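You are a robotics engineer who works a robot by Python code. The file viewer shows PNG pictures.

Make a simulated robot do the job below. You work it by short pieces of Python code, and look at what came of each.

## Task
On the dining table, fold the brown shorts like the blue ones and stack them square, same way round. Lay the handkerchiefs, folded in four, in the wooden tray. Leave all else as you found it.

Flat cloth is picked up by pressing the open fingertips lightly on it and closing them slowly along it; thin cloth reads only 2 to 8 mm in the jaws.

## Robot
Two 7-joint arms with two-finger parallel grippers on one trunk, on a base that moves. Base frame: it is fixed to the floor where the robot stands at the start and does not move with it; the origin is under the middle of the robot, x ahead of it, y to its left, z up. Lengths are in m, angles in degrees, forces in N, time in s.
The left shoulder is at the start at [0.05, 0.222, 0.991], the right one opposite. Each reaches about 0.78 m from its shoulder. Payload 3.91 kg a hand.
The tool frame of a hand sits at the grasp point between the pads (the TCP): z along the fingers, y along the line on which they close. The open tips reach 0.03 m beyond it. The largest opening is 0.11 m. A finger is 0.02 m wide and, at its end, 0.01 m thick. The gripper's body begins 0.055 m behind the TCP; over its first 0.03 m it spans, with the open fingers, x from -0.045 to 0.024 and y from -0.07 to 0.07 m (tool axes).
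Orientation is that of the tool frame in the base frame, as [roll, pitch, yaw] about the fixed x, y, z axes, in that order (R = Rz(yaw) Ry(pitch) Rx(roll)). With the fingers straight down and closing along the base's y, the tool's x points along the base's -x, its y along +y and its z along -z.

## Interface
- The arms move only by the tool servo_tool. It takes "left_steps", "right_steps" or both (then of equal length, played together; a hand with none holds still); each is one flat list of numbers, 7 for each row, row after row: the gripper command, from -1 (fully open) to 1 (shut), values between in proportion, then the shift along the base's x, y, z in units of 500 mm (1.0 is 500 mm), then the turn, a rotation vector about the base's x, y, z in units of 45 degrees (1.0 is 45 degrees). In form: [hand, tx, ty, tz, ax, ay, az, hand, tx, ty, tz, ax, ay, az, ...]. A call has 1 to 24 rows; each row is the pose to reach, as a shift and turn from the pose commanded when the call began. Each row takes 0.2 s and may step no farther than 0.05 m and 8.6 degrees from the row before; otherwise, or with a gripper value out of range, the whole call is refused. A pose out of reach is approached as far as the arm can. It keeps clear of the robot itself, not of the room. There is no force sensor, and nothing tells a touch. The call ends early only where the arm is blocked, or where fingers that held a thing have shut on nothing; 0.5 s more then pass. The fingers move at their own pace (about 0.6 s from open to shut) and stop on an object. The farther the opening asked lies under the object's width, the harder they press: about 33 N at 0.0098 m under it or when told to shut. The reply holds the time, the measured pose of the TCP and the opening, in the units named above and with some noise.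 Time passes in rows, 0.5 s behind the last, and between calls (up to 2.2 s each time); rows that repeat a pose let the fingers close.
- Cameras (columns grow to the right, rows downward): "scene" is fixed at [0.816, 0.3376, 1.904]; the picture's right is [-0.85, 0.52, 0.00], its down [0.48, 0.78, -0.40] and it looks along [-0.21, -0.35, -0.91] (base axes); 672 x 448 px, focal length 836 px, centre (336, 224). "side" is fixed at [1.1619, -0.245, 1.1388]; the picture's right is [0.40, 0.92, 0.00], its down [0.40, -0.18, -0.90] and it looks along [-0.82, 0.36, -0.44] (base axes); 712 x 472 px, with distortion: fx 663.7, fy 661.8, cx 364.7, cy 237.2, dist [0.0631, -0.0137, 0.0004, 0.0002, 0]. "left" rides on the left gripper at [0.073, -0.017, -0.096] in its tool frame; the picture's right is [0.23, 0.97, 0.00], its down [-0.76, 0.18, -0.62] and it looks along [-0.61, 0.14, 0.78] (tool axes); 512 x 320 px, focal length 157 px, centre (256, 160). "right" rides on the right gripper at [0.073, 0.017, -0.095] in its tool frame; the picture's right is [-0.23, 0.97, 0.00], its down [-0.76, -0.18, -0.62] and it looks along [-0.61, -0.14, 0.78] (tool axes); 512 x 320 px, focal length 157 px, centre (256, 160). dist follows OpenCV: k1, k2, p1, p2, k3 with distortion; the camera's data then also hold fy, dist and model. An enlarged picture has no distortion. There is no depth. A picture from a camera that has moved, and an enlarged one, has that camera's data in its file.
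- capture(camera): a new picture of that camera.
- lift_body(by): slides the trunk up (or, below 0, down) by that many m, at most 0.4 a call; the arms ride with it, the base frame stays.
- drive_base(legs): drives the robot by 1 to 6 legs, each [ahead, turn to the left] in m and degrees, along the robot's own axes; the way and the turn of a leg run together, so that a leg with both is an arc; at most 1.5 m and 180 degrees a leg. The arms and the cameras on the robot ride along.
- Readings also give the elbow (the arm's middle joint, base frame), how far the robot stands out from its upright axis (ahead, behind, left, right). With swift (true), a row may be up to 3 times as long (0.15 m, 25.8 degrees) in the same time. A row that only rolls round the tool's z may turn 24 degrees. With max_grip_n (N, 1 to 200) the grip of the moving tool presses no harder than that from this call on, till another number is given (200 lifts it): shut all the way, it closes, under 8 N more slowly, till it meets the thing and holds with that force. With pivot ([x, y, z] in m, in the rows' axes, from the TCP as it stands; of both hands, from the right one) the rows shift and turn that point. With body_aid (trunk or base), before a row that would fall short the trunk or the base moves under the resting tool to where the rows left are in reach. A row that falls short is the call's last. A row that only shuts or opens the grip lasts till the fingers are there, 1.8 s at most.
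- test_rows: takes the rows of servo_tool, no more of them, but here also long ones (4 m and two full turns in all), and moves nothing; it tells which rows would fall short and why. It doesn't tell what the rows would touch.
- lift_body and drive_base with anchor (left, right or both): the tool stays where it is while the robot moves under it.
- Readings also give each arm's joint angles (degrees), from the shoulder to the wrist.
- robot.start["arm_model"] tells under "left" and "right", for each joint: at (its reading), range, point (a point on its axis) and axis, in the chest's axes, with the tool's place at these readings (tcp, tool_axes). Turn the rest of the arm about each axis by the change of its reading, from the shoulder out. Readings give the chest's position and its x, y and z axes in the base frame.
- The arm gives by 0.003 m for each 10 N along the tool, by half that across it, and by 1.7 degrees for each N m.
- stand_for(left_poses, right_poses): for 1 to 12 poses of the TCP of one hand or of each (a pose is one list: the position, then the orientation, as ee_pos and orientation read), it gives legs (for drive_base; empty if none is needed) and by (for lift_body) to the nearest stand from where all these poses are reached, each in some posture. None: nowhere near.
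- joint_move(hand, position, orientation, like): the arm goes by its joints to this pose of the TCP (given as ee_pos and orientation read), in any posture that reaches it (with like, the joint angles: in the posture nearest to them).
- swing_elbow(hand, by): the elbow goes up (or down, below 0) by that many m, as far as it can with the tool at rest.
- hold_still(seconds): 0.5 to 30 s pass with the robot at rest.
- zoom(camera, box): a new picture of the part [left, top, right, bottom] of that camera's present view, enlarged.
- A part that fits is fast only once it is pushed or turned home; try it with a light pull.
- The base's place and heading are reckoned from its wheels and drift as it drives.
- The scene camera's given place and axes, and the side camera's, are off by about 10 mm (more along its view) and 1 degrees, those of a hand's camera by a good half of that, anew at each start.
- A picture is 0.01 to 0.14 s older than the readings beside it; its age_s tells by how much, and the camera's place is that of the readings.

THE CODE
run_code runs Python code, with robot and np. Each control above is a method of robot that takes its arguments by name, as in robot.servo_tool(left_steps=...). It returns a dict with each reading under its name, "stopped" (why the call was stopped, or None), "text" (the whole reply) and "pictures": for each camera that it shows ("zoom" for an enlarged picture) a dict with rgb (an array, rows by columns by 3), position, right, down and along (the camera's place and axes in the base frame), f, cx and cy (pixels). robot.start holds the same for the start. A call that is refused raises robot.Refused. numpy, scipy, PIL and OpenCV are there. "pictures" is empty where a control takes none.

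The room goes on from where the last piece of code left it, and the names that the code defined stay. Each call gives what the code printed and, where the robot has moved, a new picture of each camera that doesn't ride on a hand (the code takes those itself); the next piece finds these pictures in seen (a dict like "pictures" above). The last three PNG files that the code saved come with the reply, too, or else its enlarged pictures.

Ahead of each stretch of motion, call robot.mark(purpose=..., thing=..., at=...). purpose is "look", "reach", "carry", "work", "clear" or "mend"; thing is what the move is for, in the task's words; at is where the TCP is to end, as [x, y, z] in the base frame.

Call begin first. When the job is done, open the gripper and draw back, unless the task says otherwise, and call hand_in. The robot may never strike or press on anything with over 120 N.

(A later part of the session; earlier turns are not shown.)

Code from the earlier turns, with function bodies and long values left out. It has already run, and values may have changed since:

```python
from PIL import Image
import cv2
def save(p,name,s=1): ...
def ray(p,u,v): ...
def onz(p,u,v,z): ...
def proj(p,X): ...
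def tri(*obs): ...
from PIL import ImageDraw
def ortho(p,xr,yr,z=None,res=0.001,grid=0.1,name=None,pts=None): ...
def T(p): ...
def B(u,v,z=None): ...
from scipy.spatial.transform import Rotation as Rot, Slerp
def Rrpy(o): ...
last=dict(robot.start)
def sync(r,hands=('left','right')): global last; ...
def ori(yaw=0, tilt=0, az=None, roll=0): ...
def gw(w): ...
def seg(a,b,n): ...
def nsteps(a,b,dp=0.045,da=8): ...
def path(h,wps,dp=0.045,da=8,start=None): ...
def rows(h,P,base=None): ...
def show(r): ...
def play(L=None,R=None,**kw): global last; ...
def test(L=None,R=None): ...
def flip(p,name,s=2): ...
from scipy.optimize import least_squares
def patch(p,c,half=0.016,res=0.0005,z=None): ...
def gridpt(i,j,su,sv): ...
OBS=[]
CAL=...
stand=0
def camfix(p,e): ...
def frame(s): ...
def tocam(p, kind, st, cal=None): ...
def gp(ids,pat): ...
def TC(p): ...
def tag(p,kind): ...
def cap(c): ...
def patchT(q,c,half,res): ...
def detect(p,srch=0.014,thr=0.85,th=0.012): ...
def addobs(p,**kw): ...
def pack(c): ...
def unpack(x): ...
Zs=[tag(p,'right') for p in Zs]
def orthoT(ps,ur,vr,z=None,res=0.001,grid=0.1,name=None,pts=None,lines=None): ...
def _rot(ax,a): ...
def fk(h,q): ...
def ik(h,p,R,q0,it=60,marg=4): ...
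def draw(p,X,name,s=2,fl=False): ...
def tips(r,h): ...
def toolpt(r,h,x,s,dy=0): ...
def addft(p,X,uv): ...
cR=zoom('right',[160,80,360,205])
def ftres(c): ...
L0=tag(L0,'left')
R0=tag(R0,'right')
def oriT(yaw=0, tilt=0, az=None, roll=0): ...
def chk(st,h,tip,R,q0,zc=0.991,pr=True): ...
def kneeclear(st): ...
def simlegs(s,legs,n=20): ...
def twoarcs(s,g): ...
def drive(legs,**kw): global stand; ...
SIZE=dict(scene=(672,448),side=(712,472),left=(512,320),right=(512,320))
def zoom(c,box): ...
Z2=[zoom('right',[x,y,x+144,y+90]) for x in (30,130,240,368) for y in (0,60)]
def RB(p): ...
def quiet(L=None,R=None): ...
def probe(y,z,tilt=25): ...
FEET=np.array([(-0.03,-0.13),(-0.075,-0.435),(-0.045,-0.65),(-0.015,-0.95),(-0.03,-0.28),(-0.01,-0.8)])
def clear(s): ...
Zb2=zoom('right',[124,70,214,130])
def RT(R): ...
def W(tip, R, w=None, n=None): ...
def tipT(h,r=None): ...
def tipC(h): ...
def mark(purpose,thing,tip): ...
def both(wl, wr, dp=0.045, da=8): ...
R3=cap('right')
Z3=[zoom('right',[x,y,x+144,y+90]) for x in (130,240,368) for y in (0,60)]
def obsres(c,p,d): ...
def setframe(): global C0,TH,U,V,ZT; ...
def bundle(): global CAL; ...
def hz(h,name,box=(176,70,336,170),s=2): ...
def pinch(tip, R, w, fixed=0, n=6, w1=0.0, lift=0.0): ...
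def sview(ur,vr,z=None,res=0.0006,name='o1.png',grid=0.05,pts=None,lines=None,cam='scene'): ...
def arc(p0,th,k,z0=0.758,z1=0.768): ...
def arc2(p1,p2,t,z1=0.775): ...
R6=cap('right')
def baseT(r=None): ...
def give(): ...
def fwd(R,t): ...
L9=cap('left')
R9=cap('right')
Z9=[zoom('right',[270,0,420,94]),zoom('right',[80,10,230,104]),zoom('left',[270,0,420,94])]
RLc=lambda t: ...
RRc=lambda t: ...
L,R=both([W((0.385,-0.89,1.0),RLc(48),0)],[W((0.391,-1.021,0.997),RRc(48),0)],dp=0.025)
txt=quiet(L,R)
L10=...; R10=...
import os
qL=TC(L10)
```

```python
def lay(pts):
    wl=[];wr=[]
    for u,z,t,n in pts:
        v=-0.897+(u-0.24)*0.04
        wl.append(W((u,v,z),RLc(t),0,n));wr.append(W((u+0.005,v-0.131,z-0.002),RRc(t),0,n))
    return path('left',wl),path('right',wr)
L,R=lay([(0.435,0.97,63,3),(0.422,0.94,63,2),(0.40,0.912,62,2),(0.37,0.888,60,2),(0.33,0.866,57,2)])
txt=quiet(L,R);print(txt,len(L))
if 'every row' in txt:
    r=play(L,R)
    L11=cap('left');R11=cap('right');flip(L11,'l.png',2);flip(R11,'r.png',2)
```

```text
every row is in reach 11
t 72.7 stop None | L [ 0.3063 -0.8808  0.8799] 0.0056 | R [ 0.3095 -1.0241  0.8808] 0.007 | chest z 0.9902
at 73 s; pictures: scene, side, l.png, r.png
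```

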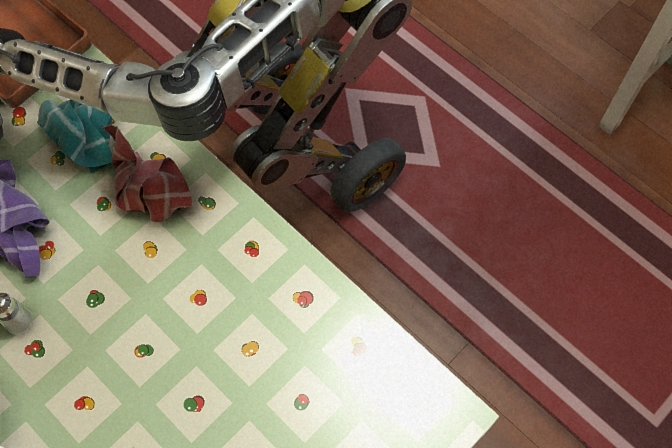

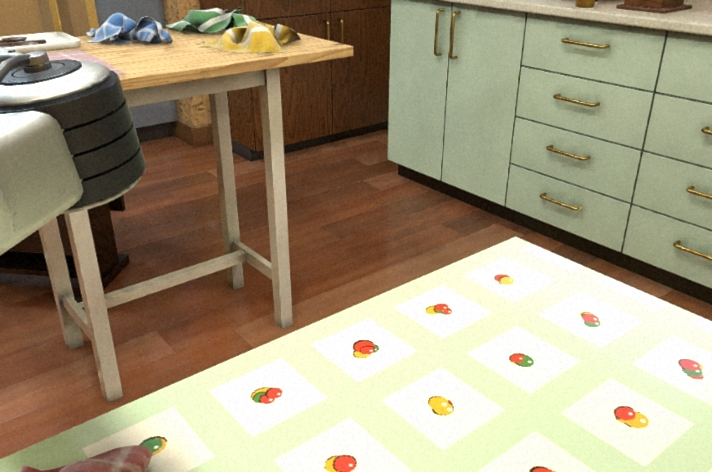

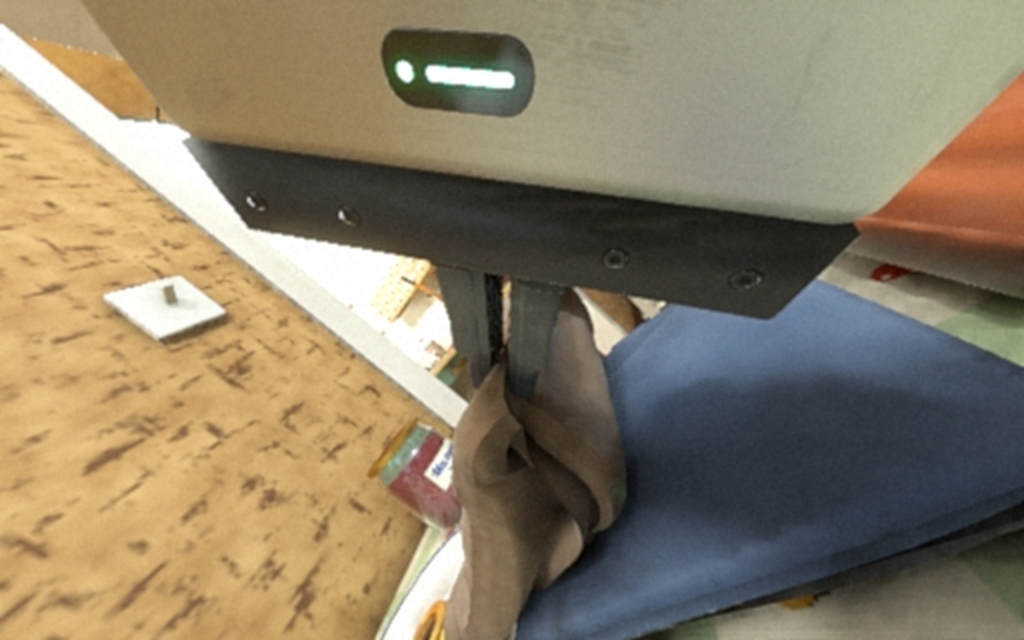

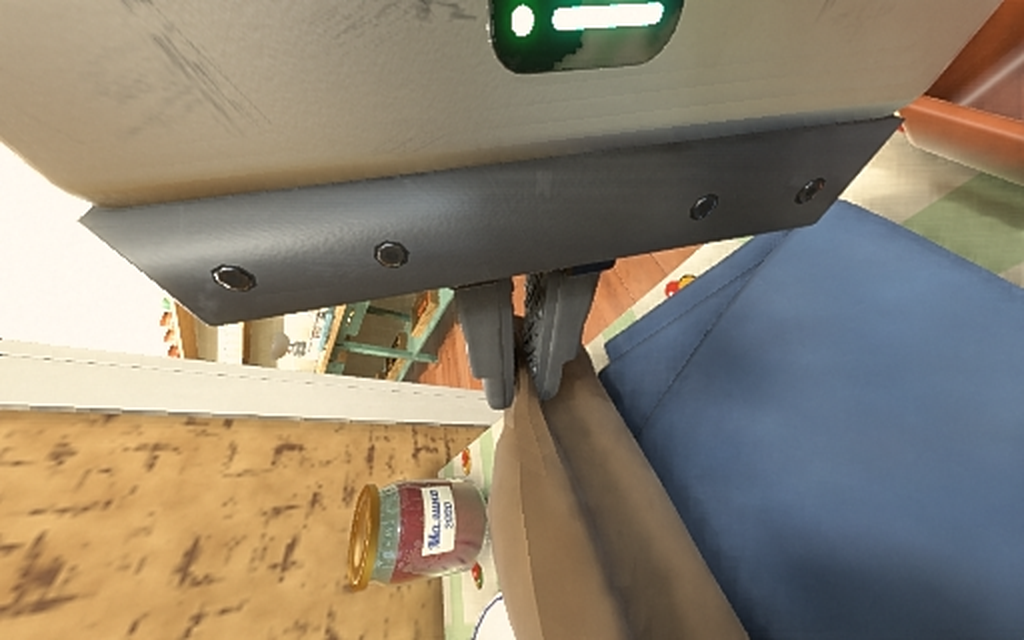

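```python
L,R=lay([(0.29,0.842,53,2),(0.262,0.82,48,2),(0.243,0.80,44,2)])
txt=quiet(L,R);print(txt,len(L))
if 'every row' in txt:
    r=play(L,R);give()
    L12=cap('left');R12=cap('right');flip(L12,'l.png',2);flip(R12,'r.png',2)
```

```text
every row is in reach 6
t 74.5 stop None | L [ 0.2235 -0.8844  0.8194] 0.0054 | R [ 0.2274 -1.0276  0.8196] 0.007 | chest z 0.9909
left [ 0.2427 -0.8971  0.8001] [-0.2968 -0.1864  0.1406] [ 0.22 -0.05 -0.11]
right [ 0.2483 -1.0276  0.7981] [0.2839 0.2681 0.0636] [-0.07 -0.14 -0.01]
at 74 s; pictures: scene, side, l.png, r.png
```

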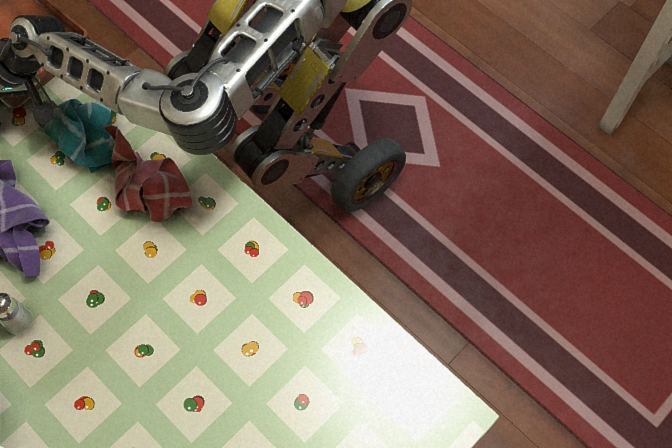

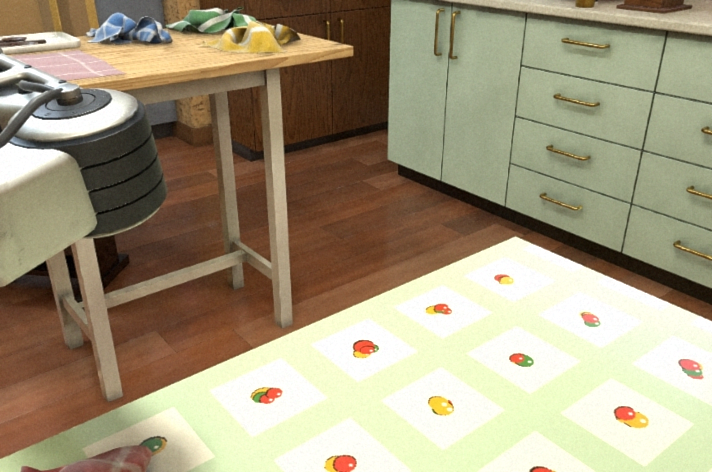

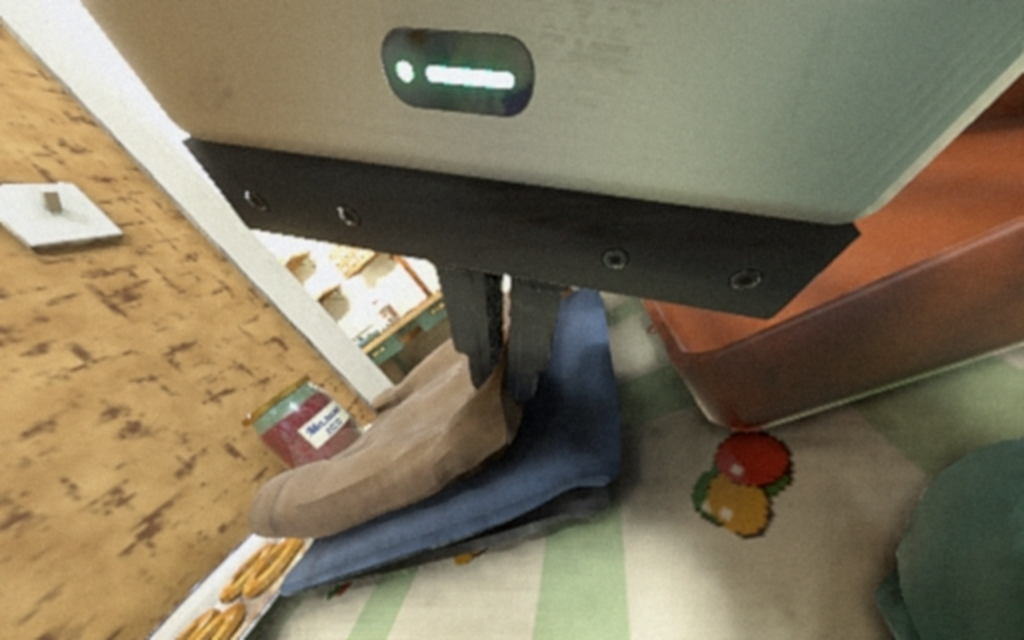

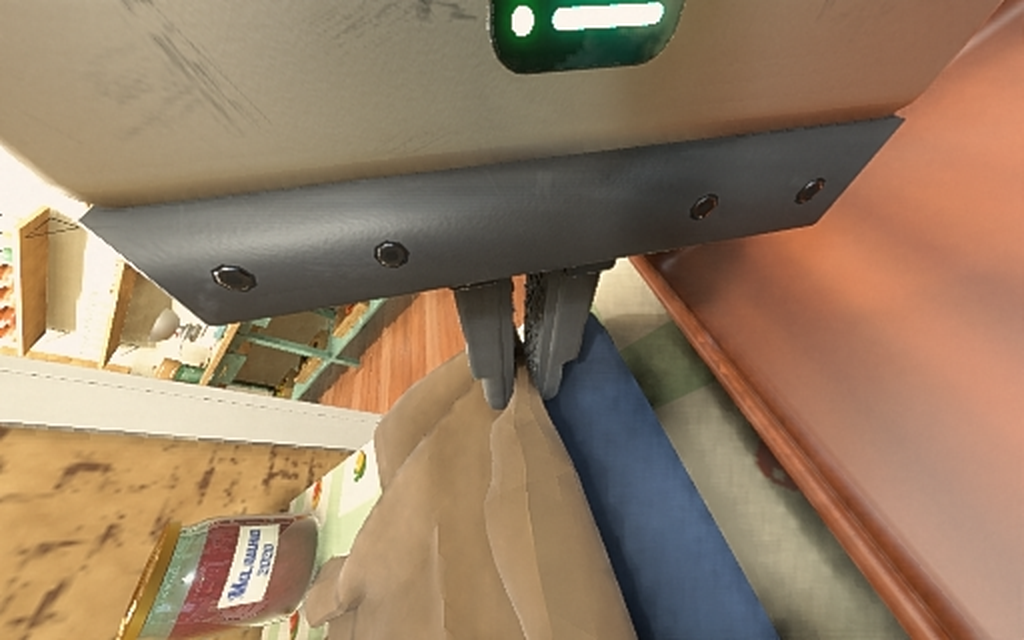

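```python
def fp(p,x,y,s=2):  # pixel of a flipped, s-times enlarged picture
    h,w=p['rgb'].shape[:2];return (w-x/s,h-y/s)
def onv(q,e,v): o,d=ray(q,*e);return o+d*(v-o[1])/d[1]
qL=TC(L12);qR=TC(R12)
print(qL['position'],qR['position'])
print('blue waist corner',onz(qL,*fp(L12,280,591),0.765),'blue nose',onz(qL,*fp(L12,619,478),0.768))
for n,e in[('waist end',(250,515)),('left nose',(518,430)),('edge',(400,505))]:print(n,[onv(qL,fp(L12,*e),v).round(3) for v in(-0.84,-0.85,-0.86,-0.87)])
print('waist right corner',tri((qL,*fp(L12,373,403)),(qR,*fp(R12,308,600))))
print('blue nose right',onz(qR,*fp(R12,775,637),0.768),onz(qR,*fp(R12,595,318),0.768))
print('brown nose',[onz(qR,*fp(R12,636,638),z) for z in(0.785,0.795)],[onz(qR,*fp(R12,505,500),z) for z in(0.8,0.81)])
hz('left','l.png',(190,10,400,141),2.5);
```

```text
[ 0.1669 -0.7818  0.8499] [ 0.1739 -0.965   0.8959]
blue waist corner [ 0.4351 -0.8465  0.765 ] blue nose [ 0.2081 -0.8575  0.768 ]
waist end [array([ 0.357, -0.84 ,  0.822]), array([ 0.389, -0.85 ,  0.817]), array([ 0.422, -0.86 ,  0.812]), array([ 0.455, -0.87 ,  0.808])]
left nose [array([ 0.213, -0.84 ,  0.811]), array([ 0.221, -0.85 ,  0.804]), array([ 0.229, -0.86 ,  0.797]), array([ 0.237, -0.87 ,  0.79 ])]
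edge [array([ 0.272, -0.84 ,  0.801]), array([ 0.29 , -0.85 ,  0.792]), array([ 0.308, -0.86 ,  0.784]), array([ 0.326, -0.87 ,  0.776])]
waist right corner (array([ 0.431 , -0.9761,  0.8047]), [0.0007092094871180926, 0.0007092094871179586])
blue nose right [ 0.2091 -0.9389  0.768 ] [ 0.2165 -1.0538  0.768 ]
brown nose [array([ 0.2393, -0.9442,  0.785 ]), array([ 0.2334, -0.9461,  0.795 ])] [array([ 0.2665, -0.9862,  0.8   ]), array([ 0.2569, -0.984 ,  0.81  ])]
at 75 s; pictures: l.png
```

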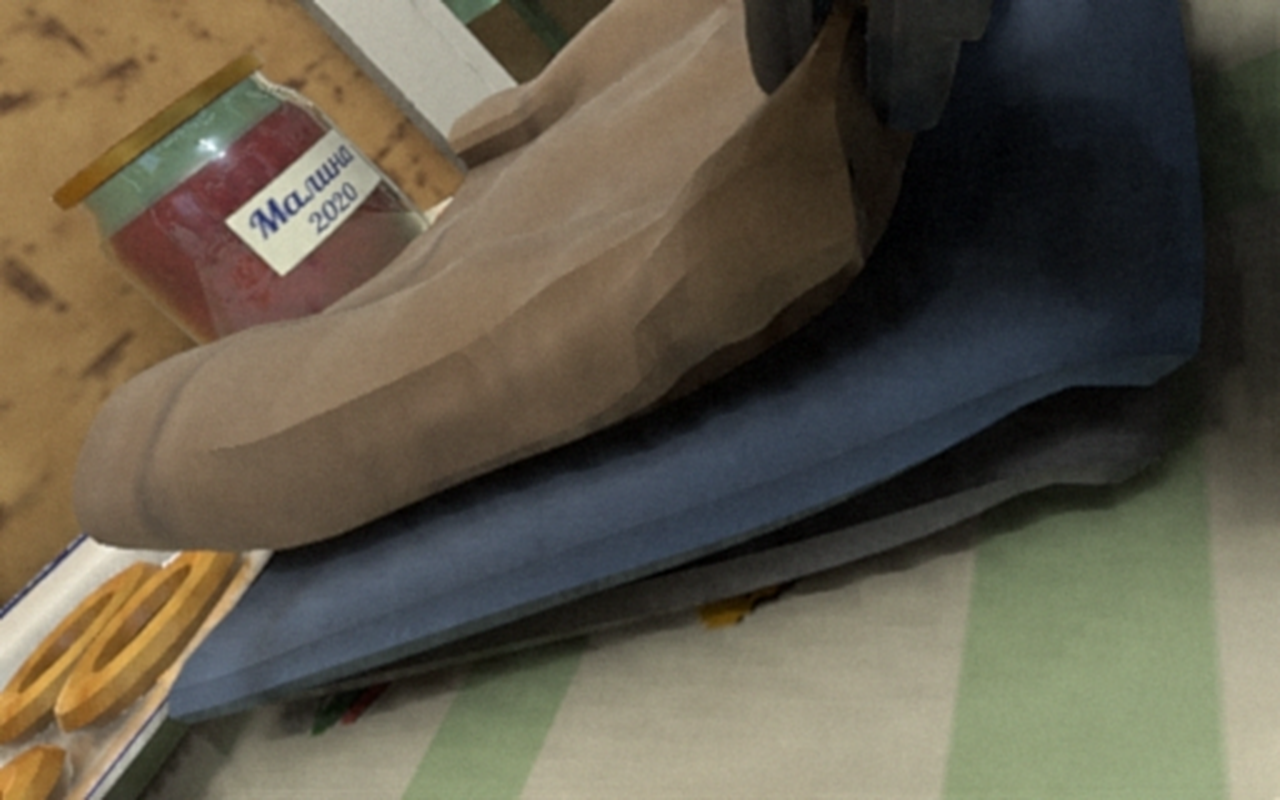

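```python
pl=np.array([0.230,-0.895,0.793]);pr=np.array([0.235,-1.026,0.792])
up=np.array([np.cos(np.radians(44)),0,np.sin(np.radians(44))]);back=np.array([-np.sin(np.radians(44)),0,np.cos(np.radians(44))])
L=path('left',[W(pl,RLc(44),0,2)]);R=path('right',[W(pr,RRc(44),0,2)])
r=play(L,R)
mark('clear','brown shorts',(0.20,-0.87,0.95))
L,R=both([W(pl+0.008*up,RLc(44),0.01,1),W(pl+0.012*up,RLc(44),0.03,2),W(pl+0.012*up+0.05*back,RLc(42),0.03,3),W((0.20,-0.80,0.96),oriT(-55,5,0),0.05)],
         [W(pr+0.008*up,RRc(44),0.01,1),W(pr+0.012*up,RRc(44),0.03,2),W(pr+0.012*up+0.05*back,RRc(42),0.03,3),W((0.22,-1.03,0.98),oriT(-30,5,0),0.11)])
txt=quiet(L,R);print(txt,len(L))
if 'every row' in txt:
    r=play(L,R)
    L13=cap('left');R13=cap('right');flip(L13,'l.png',2);flip(R13,'r.png',2.5)
```

```text
t 75.9 stop None | L [ 0.211  -0.8825  0.8131] 0.0054 | R [ 0.2142 -1.026   0.8145] 0.0072 | chest z 0.9913
every row is in reach 15
t 79.3 stop None | L [ 0.1973 -0.7997  0.9905] 0.0506 | R [ 0.2168 -1.0297  1.0099] 0.1101 | chest z 0.9904
at 79 s; pictures: scene, side, l.png, r.png
```

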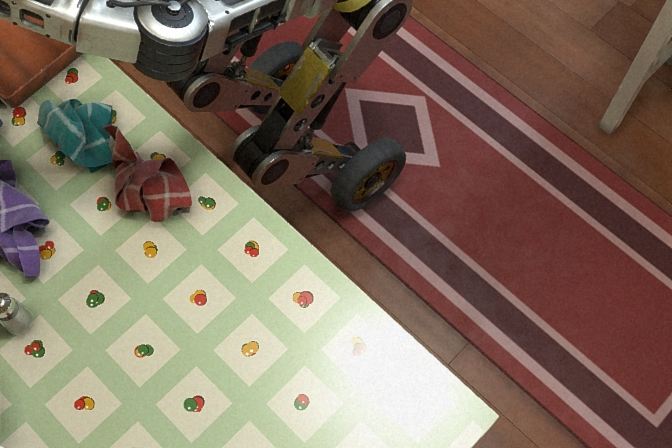

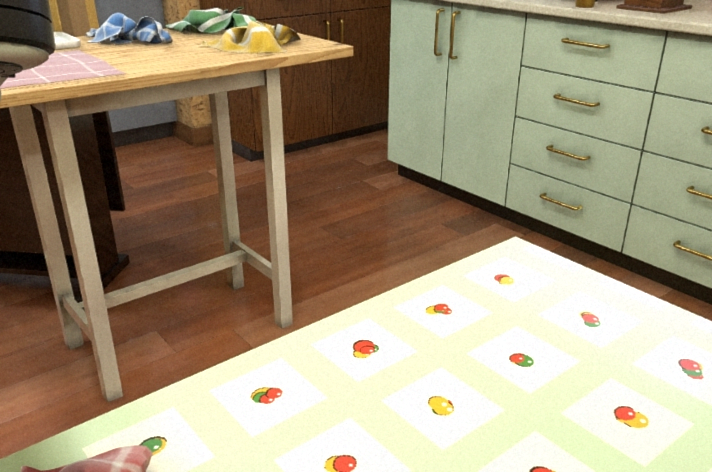

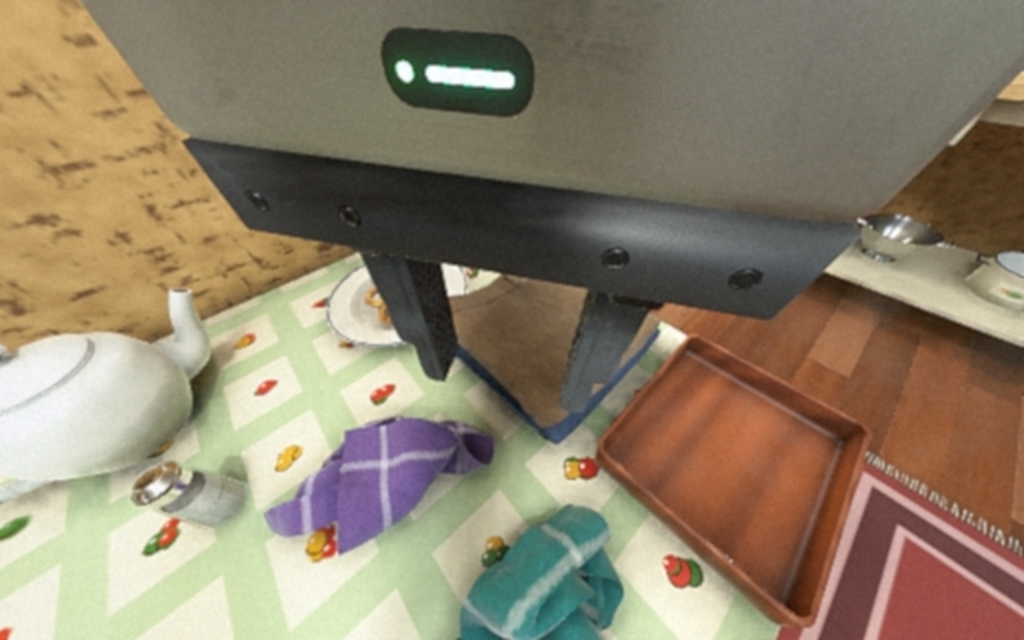

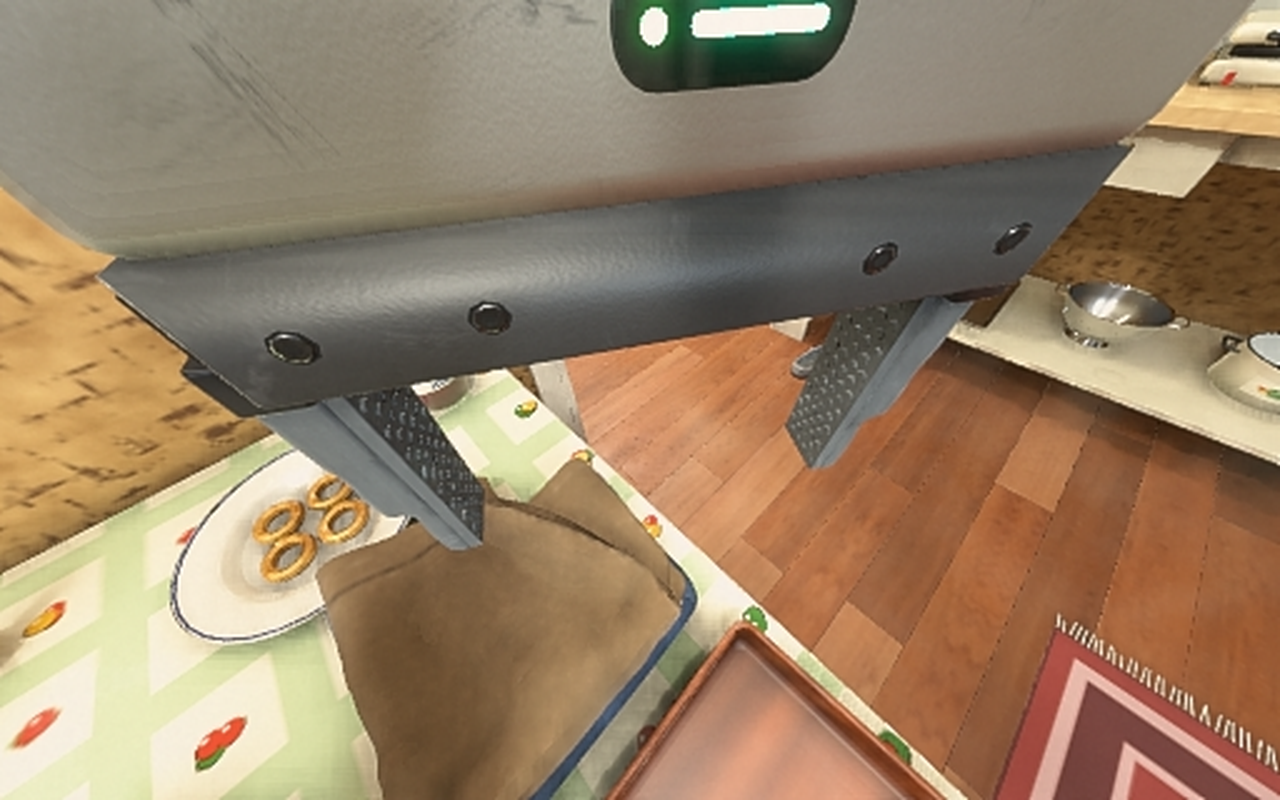

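```python
for p in [L13,R13]:
    d=addobs(p,srch=0.01,thr=0.85);print(len(d),np.median(d[:,6:],0) if len(d) else '')
bundle();print(baseT())
Zc=zoom('right',[215,0,455,150]);Zd=zoom('left',[160,85,310,179])
blue=[(0.208,-0.857),(0.216,-1.058),(0.35,-1.071),(0.366,-1.06),(0.363,-1.01),(0.392,-0.988),(0.426,-0.985),(0.42,-0.843),(0.208,-0.857)]
orthoT([Zc],(0.1,0.55),(-1.15,-0.75),z=0.788,res=0.0006,grid=0.05,name='o1.png',lines=[blue]);
flip(Zc,'r.png',2.5);flip(Zd,'l.png',2.5)
```

```text
23 [-0.001  -0.0005]
16 [-0.0025 -0.001 ]
n 1885 rms 1.03 pat [0.1079 0.1096 0.0761 0.076  0.7496] C0 [0.5318 0.2468] TH 15.21
scene [ -9.1   2.5 -11. ] [-0.   -0.57 -0.99]; side [ 1.7  0.8 -0.8] [-0.28  0.18  0.02]; left [-0.7  5.4  0.6] [ 0.03 -0.43 -0.84]; right [1.8 7.2 9.7] [-0.15  0.37  0.37]; 
[-0.3277 -0.7865 -6.3076]
at 79 s; pictures: o1.png, r.png, l.png
```

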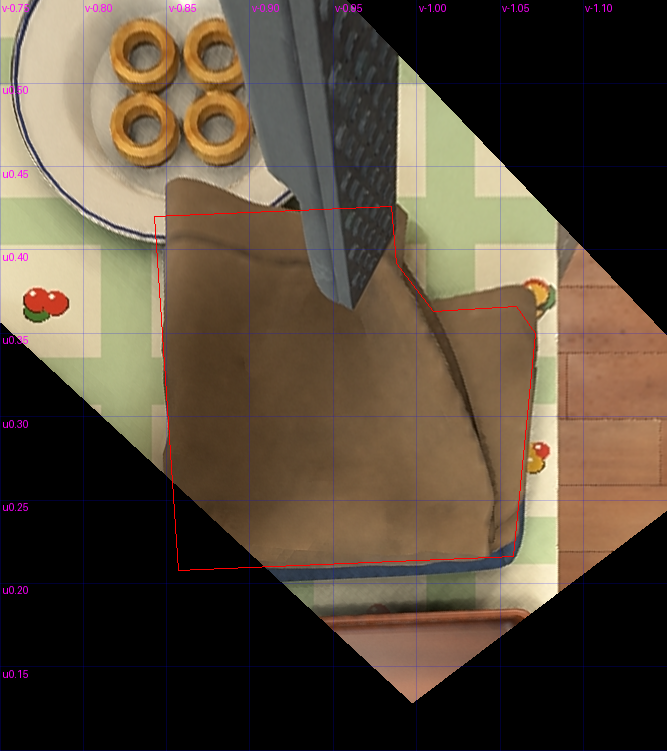

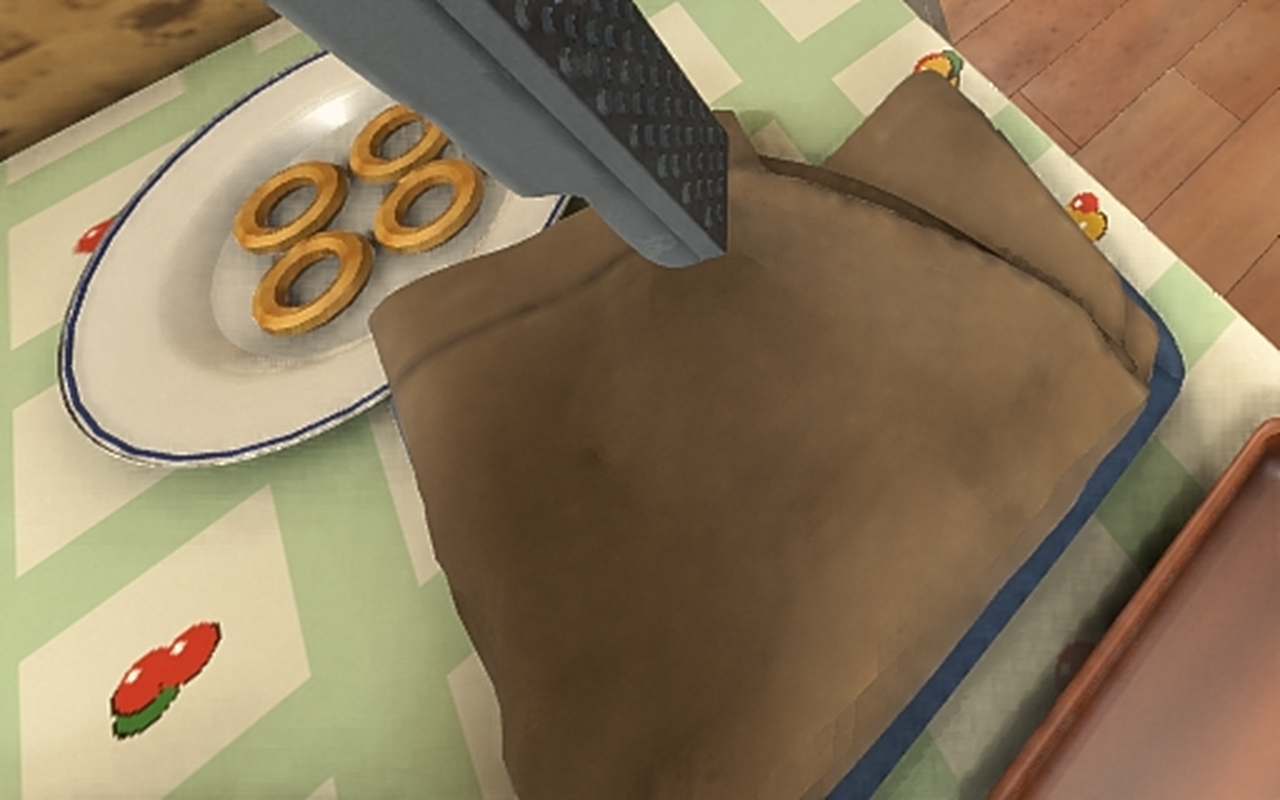

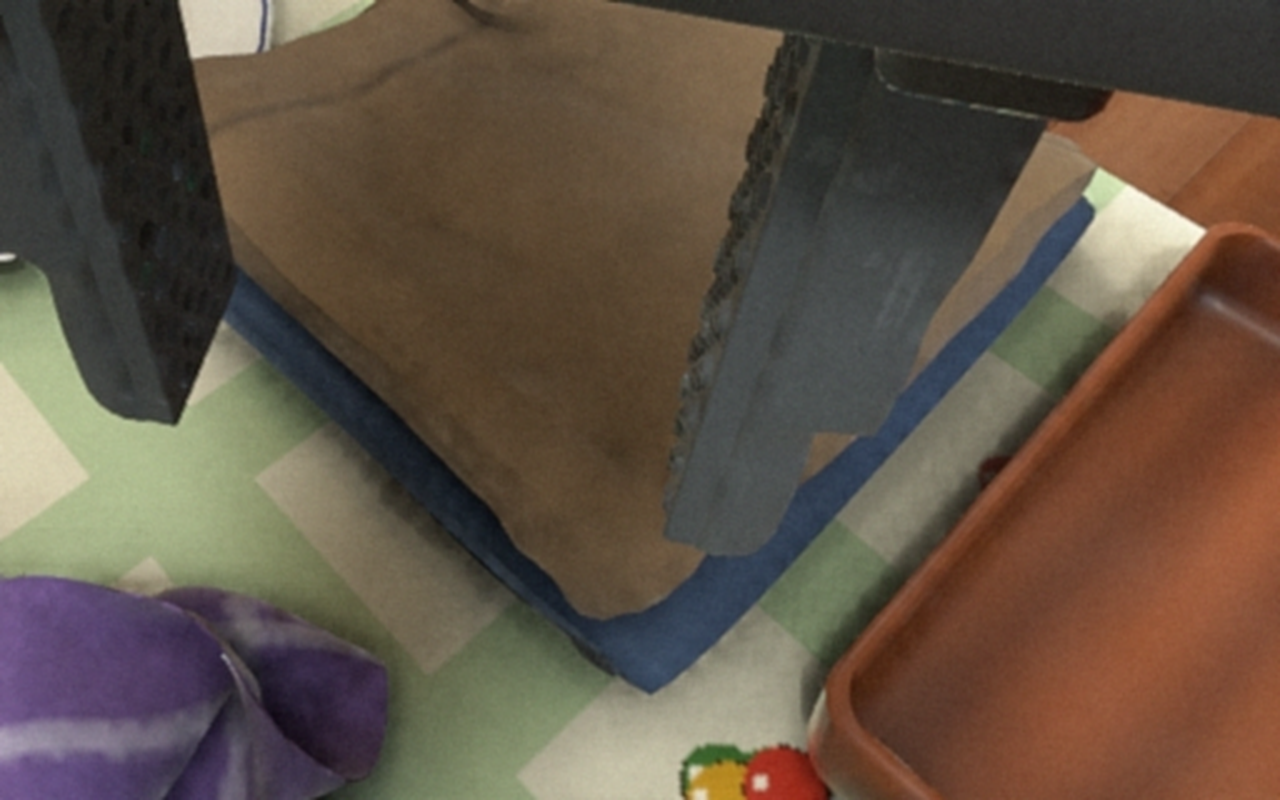

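```python
def zat(cam,X,rad=0.1,p=None):
    p=p or cap(cam);q=TC(p);u,v,z=proj(q,X)[0];r=rad*q['f']/z;w,h=SIZE[cam]
    return zoom(cam,[u-r*w/h,v-r,u+r*w/h,v+r])
def crop(p,X,rad,size=700):
    # virtual pinhole view centred on X, upright in the room
    q=TC(p);d=np.array(X)-q['position'];z=np.linalg.norm(d);d/=z
    upv=np.array([0.15,0,1.0]) if d[2]>-0.85 else np.array([1.0,0,0.2])
    rt=np.cross(d,upv);rt/=np.linalg.norm(rt);dn=np.cross(d,rt);f=size/2*z/rad
    a=(np.arange(size)+0.5-size/2)/f;A,Bq=np.meshgrid(a,a)
    P=q['position']+d+A.reshape(-1,1)*rt+Bq.reshape(-1,1)*dn
    uv=proj(q,P)
    im=cv2.remap(p['rgb'],(uv[:,0]-.5).reshape(A.shape).astype(np.float32),(uv[:,1]-.5).reshape(A.shape).astype(np.float32),cv2.INTER_CUBIC)
    return dict(rgb=im,position=q['position'],right=rt,down=dn,along=d,f=f,cx=size/2,cy=size/2)
def sheet(vs,name,cols=2,pts=None):
    ims=[]
    for k,v in enumerate(vs):
        I=Image.fromarray(v['rgb']);d=ImageDraw.Draw(I);d.text((4,4),str(k),fill=(255,255,0))
        for x in range(100,I.width,100):d.line([(x,0),(x,6)],fill=(255,255,0));d.text((x+2,4),str(x),fill=(255,255,0));d.line([(0,x),(6,x)],fill=(255,255,0));d.text((8,x-4),str(x),fill=(255,255,0))
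        if pts is not None:
            for j,(u,w,_) in enumerate(proj(v,pts)):d.ellipse([u-4,w-4,u+4,w+4],outline=(0,255,255));d.text((u+6,w),str(j),fill=(0,255,255))
        ims.append(np.array(I))
    while len(ims)%cols:ims.append(np.zeros_like(ims[0]))
    Image.fromarray(np.vstack([np.hstack(ims[i:i+cols]) for i in range(0,len(ims),cols)])).save(name)
Xr=(0.12,-0.63,0.78)
def best(ps,X):
    b=None
    for p in ps:
        u,v,z=proj(TC(p),X)[0];h,w=p['rgb'].shape[:2];m=min(u/w,1-u/w,v/h,1-v/h)
        if z>0 and(b is None or m>b[0]):b=(m,p)
    return b[1]
Vr=[crop(zat('scene',Xr,0.11),Xr,0.115),crop(best(Zs+[tag(cR,'right')],Xr),Xr,0.115),crop(R3,Xr,0.115),crop(R6,Xr,0.115)]
sheet(Vr,'a.png')
for v in Vr:print(v['position'])
```

```text
[0.3213 0.0002 1.9131]
[-0.201  -0.4767  1.2539]
[-0.0123 -0.5236  1.2534]
[-0.0041 -0.5461  1.0169]
at 79 s; pictures: a.png
```

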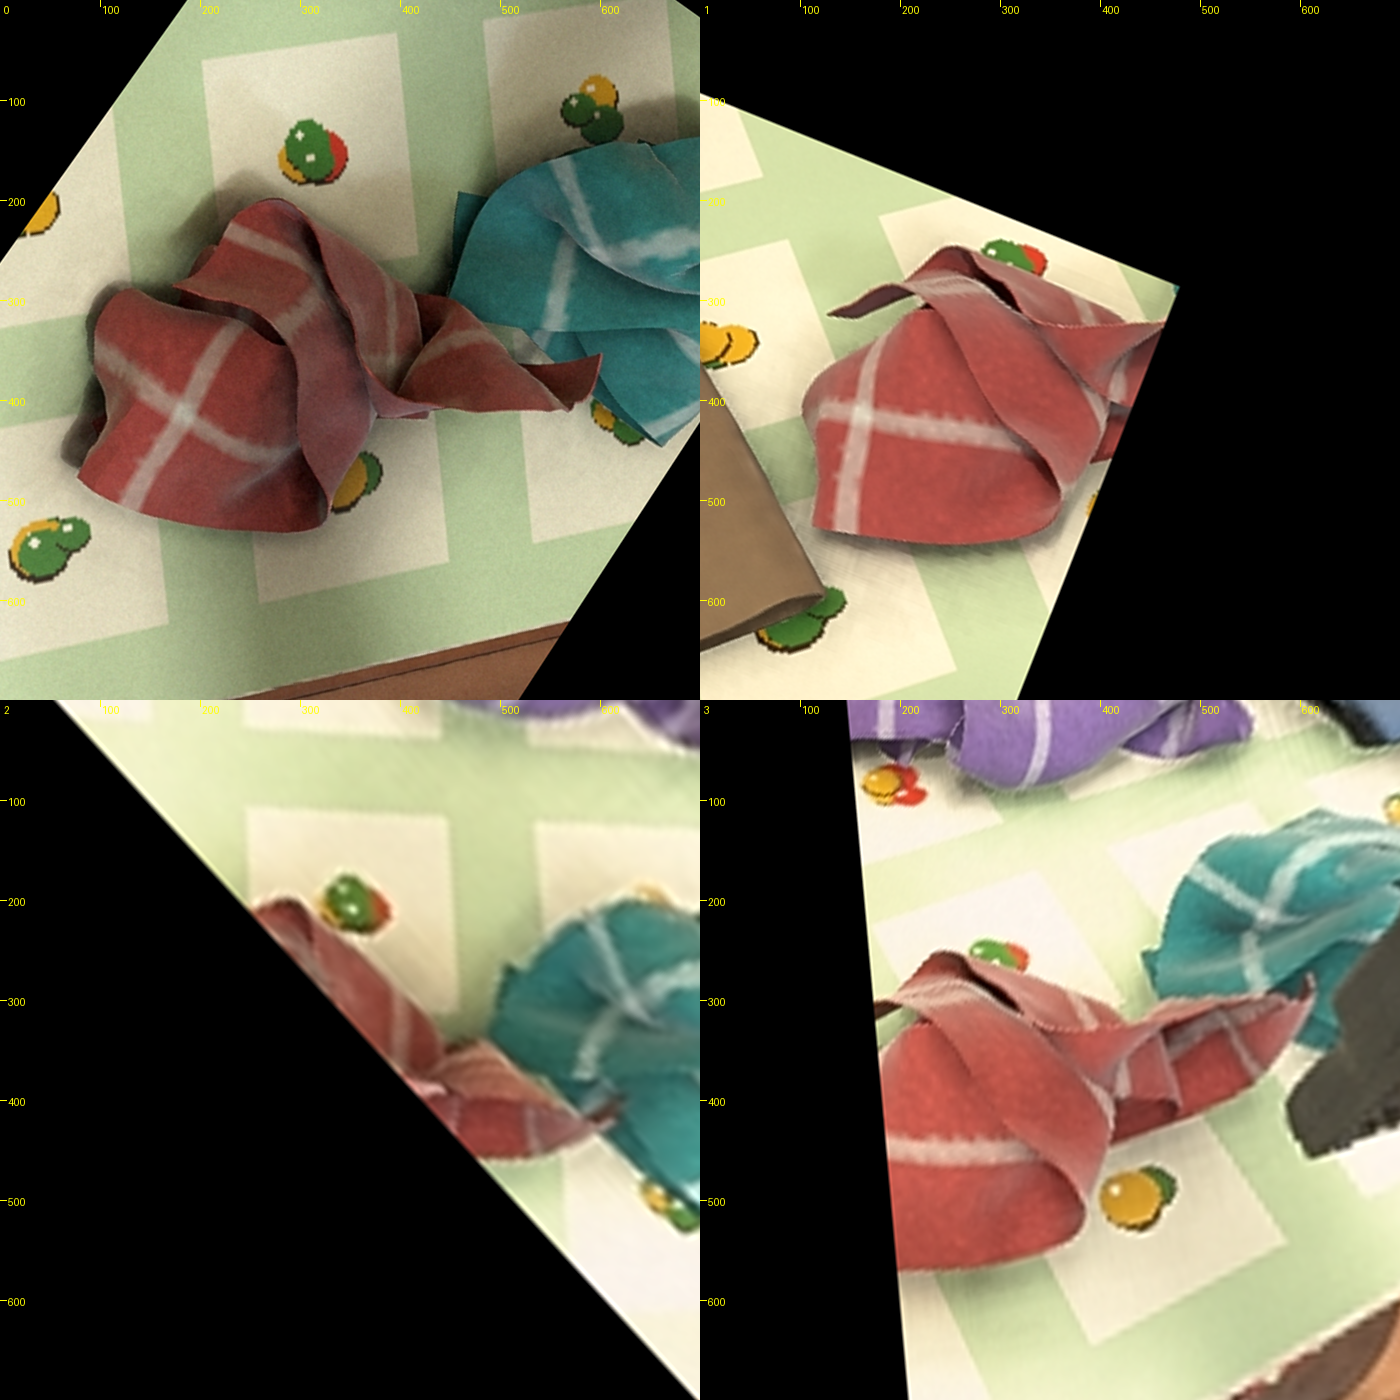

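```python
K2=tri((Vr[0],175,286),(Vr[1],127,315));print(K2)
K1=tri((Vr[0],601,353),(Vr[3],612,273),(Vr[2],622,397));print(K1)
print('K2 near edge',tri((Vr[0],262,321),(Vr[1],215,290)),tri((Vr[0],232,305),(Vr[1],180,294)))
print('K2 far edge',tri((Vr[0],230,222),(Vr[1],200,290)),tri((Vr[0],275,199),(Vr[1],248,247),(Vr[3],243,252)))
print('K1 top edge',tri((Vr[0],570,411),(Vr[3],580,290)),tri((Vr[0],480,408),(Vr[3],480,298)))
print('teal corner',tri((Vr[0],459,193),(Vr[3],444,251),(Vr[2],505,266)))
print('teal front',[onz(Vr[0],540,335,z) for z in(0.755,0.77,0.785)])
def epi(a,e,b,name,zs=np.arange(0.75,0.83,0.01)):
    sheet([a,b],name,pts=[onz(a,*e,z) for z in zs])
X=K1[0];Vk=[crop(zat('scene',X,0.05),X,0.05),crop(best(Zs+[tag(cR,'right')],X),X,0.05),crop(best(Z2+Z3,X),X,0.05),crop(R6,X,0.05)]
sheet(Vk,'a.png',pts=[X])
```

```text
(array([ 0.152 , -0.5644,  0.7876]), [0.0004008260208549498, 0.00040082602085484906])
(array([ 0.1038, -0.7212,  0.7894]), [0.0009385854261413886, 0.001350389426172627, 0.0016836246661734177])
K2 near edge (array([ 0.139 , -0.5883,  0.8037]), [0.0020338854273168664, 0.002033885427317003]) (array([ 0.1449, -0.5793,  0.7994]), [0.0009849179524656273, 0.0009849179524655369])
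K2 far edge (array([ 0.167 , -0.5945,  0.7711]), [0.0008335834763052075, 0.0008335834763052981]) (array([ 0.1735, -0.6132,  0.7769]), [0.003218887233663686, 0.001070728702907162, 0.0024347224291962157])
K1 top edge (array([ 0.0921, -0.692 ,  0.8127]), [0.00017106686174781118, 0.00017106686174763887]) (array([ 0.0997, -0.6576,  0.8169]), [0.0019198009853589404, 0.0019198009853590866])
teal corner (array([ 0.1611, -0.696 ,  0.7499]), [0.000632160591259213, 0.0008540608546209539, 0.00022665937937312096])
teal front [array([ 0.1084, -0.7192,  0.755 ]), array([ 0.1112, -0.7098,  0.77  ]), array([ 0.1139, -0.7005,  0.785 ])]
at 79 s; pictures: a.png
```

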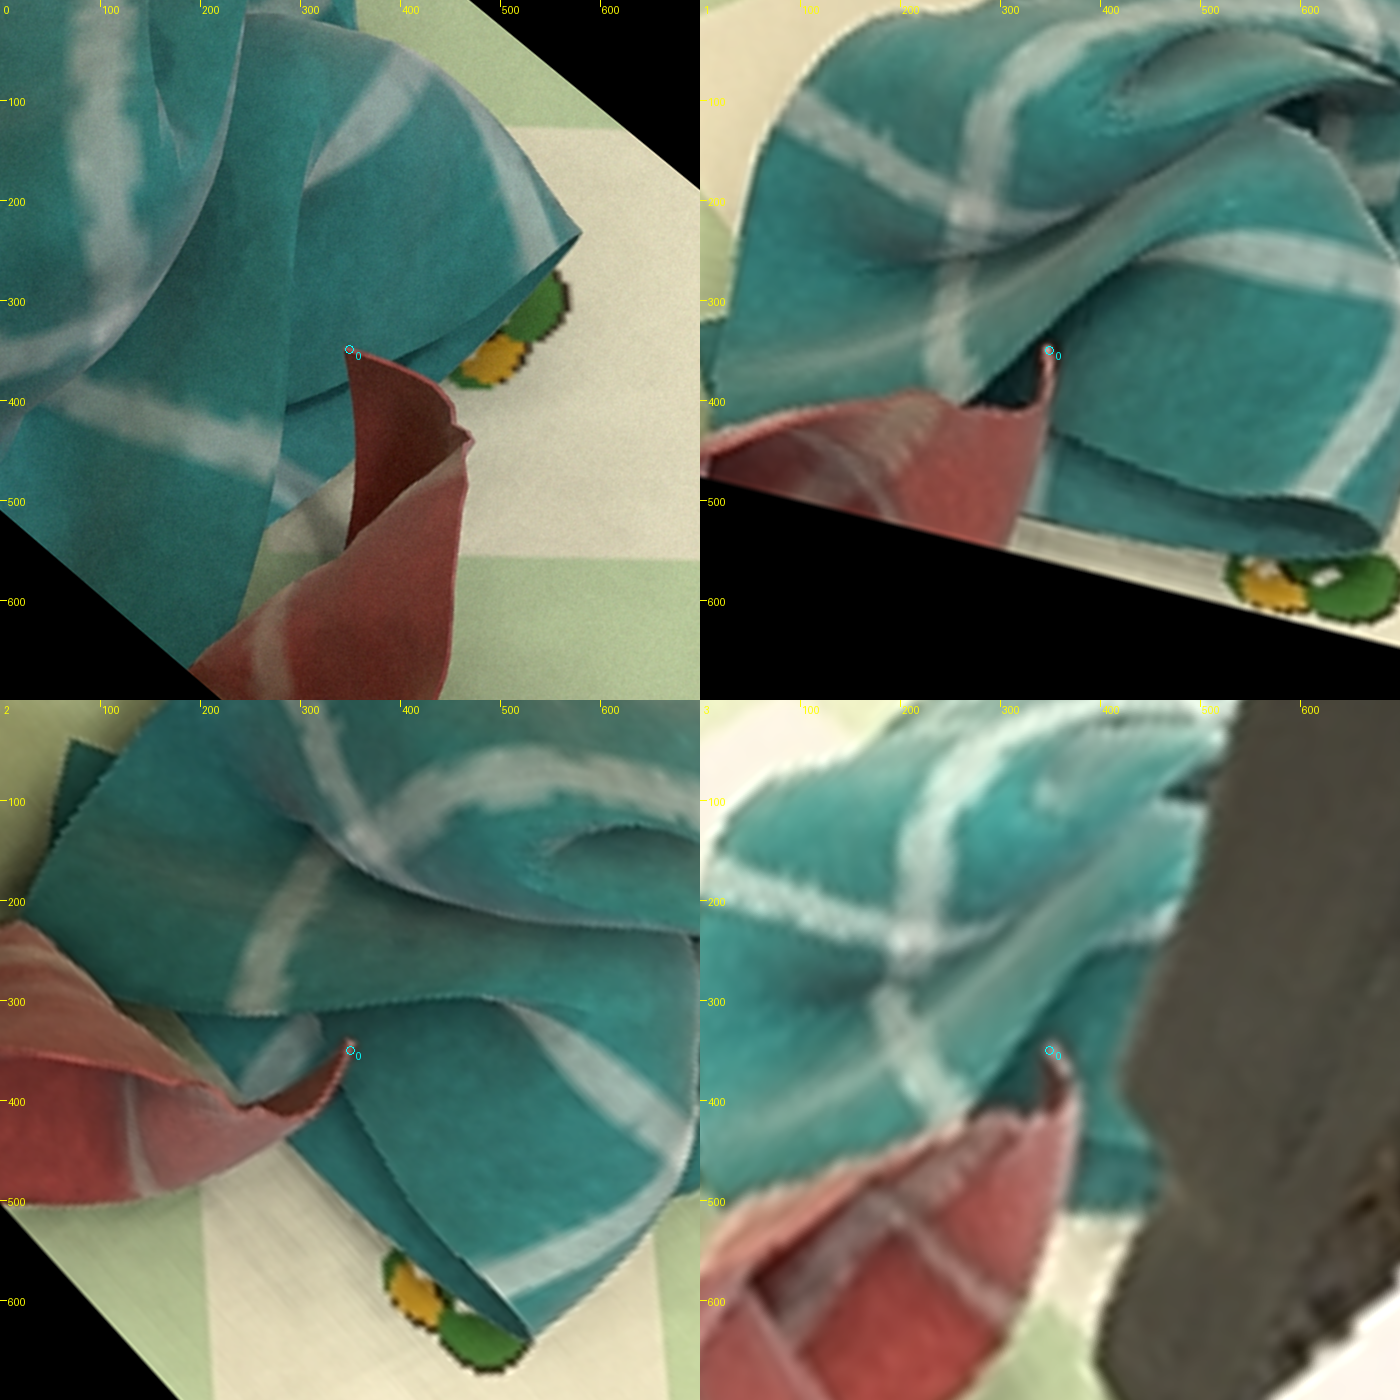

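```python
print('foot3',onz(TC(R6),*fp(R6,584,553),0.01),onz(TC(L0),155,69,0.01),onz(TC(R0),228,112,0.01))
print('foot2',onz(TC(L0),190,61,0.01),onz(TC(R0),251,94,0.01))
print('foot4',onz(TC(L0),106,75,0.01),onz(TC(R0),197,133,0.01))
def evalst(st,pr=False):
    out=[]
    q=np.array(last['left_joint angles'])
    for tip,R in[((0.15,-0.58,0.785),oriT(-90,50)),((0.0,-0.39,1.05),oriT(-90,30)),((0.22,-0.39,0.88),fwd(oriT(-90,30),10)),((0.05,-0.39,0.775),fwd(oriT(-90,30),40))]:
        q,e,W_=chk(st,'left',tip,R,q,pr=pr);out.append(e)
    q=np.array(last['right_joint angles'])
    for tip,R in[((0.096,-0.708,0.783),oriT(-90,-30)),((0.0,-0.65,1.05),oriT(-90,-10)),((0.22,-0.65,0.88),fwd(oriT(-90,-10),10)),((0.05,-0.65,0.775),fwd(oriT(-90,-10),40)),((0.1,-0.52,0.755),oriT(0,20)),((0.1,-1.04,0.79),oriT(0,20,0,30))]:
        q,e,W_=chk(st,'right',tip,R,q,pr=pr);out.append(e)
    return np.round(out,3)
for st in[(-0.328,-0.787,10),(-0.328,-0.787,20),(-0.375,-0.63,0),(-0.375,-0.63,8)]:print(st,evalst(st))
evalst((-0.375,-0.63,5),True);
```

```text
foot3 [-0.0452 -0.6399  0.01  ] [-0.0494 -0.6428  0.01  ] [-0.0564 -0.6396  0.01  ]
foot2 [-0.081  -0.4333  0.01  ] [-0.0841 -0.4378  0.01  ]
foot4 [-0.0284 -0.9414  0.01  ] [-0.0341 -0.9431  0.01  ]
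(-0.328, -0.787, 10) [0.    0.    0.    0.    0.    0.    0.    0.    0.029 0.   ]
(-0.328, -0.787, 20) [0.    0.    0.072 0.    0.    0.    0.    0.    0.    0.   ]
(-0.375, -0.63, 0) [0.    0.    0.    0.    0.    0.    0.    0.    0.    0.011]
(-0.375, -0.63, 8) [0.    0.    0.    0.    0.    0.    0.    0.    0.    0.018]
left [ 0.15  -0.58   0.785] err 0.0000 [ 70.  27. -68.  71. 112. -68. -62.] elbow [-0.1  -0.26  0.9 ] wrist [ 0.15 -0.41  0.93] ext 0.499
left [ 0.   -0.39  1.05] err 0.0001 [ 104.   53.  -59.   90.  125. -110.  -38.] elbow [-0.18 -0.16  1.05] wrist [ 0.   -0.28  1.24] ext 0.443
left [ 0.22 -0.39  0.88] err 0.0001 [ 89.  30. -67.  48. 101. -90. -78.] elbow [-0.09 -0.25  0.99] wrist [ 0.19 -0.28  1.07] ext 0.551
left [ 0.05  -0.39   0.775] err 0.0002 [ 54.  79. -66. 125.  81. -36. -63.] elbow [-0.3  -0.11  0.95] wrist [-0.07 -0.28  0.92] ext 0.307
right [ 0.096 -0.708  0.783] err 0.0001 [ 106.   48. -114.  101.  -61.   52.  -45.] elbow [-0.08 -1.04  1.04] wrist [ 0.1  -0.82  0.97] ext 0.403
right [ 0.   -0.65  1.05] err 0.0000 [ 140.   26. -102.   90.  -42.   92.  -21.] elbow [-0.11 -0.94  1.2 ] wrist [ 0.   -0.69  1.27] ext 0.441
right [ 0.22 -0.65  0.88] err 0.0001 [ 113.   15. -113.   62.  -63.   73.  -45.] elbow [-0.03 -0.88  1.1 ] wrist [ 0.18 -0.69  1.09] ext 0.523
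right [ 0.05  -0.65   0.775] err 0.0001 [ 121.   19. -131.  132. -134.   61.   41.] elbow [-0.05 -0.91  1.13] wrist [-0.09 -0.69  0.94] ext 0.273
right [ 0.1   -0.52   0.755] err 0.0000 [ 118.  -11. -130.   83.  -74.   52.  -90.] elbow [-0.05 -0.75  1.12] wrist [ 0.02 -0.52  0.96] ext 0.466
right [ 0.1  -1.04  0.79] err 0.0253 [ 145.   95. -143.   96.  -70.   67. -168.] elbow [-0.28 -1.14  0.97] wrist [ 0.01 -1.12  0.98] ext 0.421
at 79 s; pictures: none, as the robot has not moved
```

```python
print('teal ridge',tri((Vk[0],279,455),(Vk[2],255,312),(Vk[1],262,396)))
print('teal ridge2',tri((Vk[0],302,187),(Vk[2],500,299),(Vk[1],435,262)))
print('red bend',tri((Vk[0],470,440),(Vk[2],255,410),(Vk[1],270,403)))
FEET[:4]=[(-0.03,-0.13),(-0.082,-0.435),(-0.05,-0.641),(-0.031,-0.942)]
def recal(srch=0.012,ps=None):
    ps=ps or [cap('left'),cap('right')]
    for p in ps:
        d=detect(p,srch=srch,thr=0.84)
        if len(d)>2:
            m=np.median(d[:,6:],0);d=d[np.linalg.norm(d[:,6:]-m,axis=1)<0.007]
            OBS.append(({k:v for k,v in p.items() if k!='rgb'},d));print(p['kind'],len(d),m)
    obs=[o for o in OBS if o[0]['stand']==stand and o[0]['kind'] in('left','right')]
    if obs:
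        prev=CAL['stands'][stand-1]
        def f(x):
            c=dict(CAL);c['stands']=CAL['stands'][:stand]+[x]
            xb=np.array(last['chest position'][:2])
            def tt(s):cc,th=frame(s);return Rot.from_euler('z',-th).apply(np.r_[xb-cc,0])[:2]
            return np.concatenate([obsres(c,p,d) for p,d in obs]+[(tt(x)-tt(prev))/0.005,[(x[2]-prev[2])/0.01]])
        CAL['stands'][stand]=least_squares(f,CAL['stands'][stand],loss='soft_l1',x_scale=0.001).x;setframe()
    print('base',baseT());return ps
mark('reach','red handkerchief',(0.097,-0.7025,0.784))
r=drive([[0,18.0]]);ps=recal();L14,R14=ps
flip(L14,'l.png',2);flip(R14,'r.png',2)
```

```text
teal ridge (array([ 0.1126, -0.7128,  0.7746]), [0.0003045380387911736, 0.00032638148112617784, 0.00019485030228274126])
teal ridge2 (array([ 0.1101, -0.7424,  0.7943]), [0.0027466702444744057, 0.0008138270127040641, 0.0034948882320276907])
red bend (array([ 0.091 , -0.6985,  0.8047]), [0.0014427535837651523, 0.001432649333609617, 0.00026859178416819706])
t 81.0 stop None | L [ 0.1761 -0.6345  0.9896] 0.0506 | R [ 0.2667 -0.8469  1.0099] 0.1101 | chest z 0.9904
[-0.3276 -0.7864 11.6924] [0.61, 0.29, 0.32, 0.38]
left 56 [0.     0.0005]
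right 20 [-0.0005 -0.0005]
base [-0.3273 -0.7868 11.7006]
at 81 s; pictures: scene, side, l.png, r.png
```

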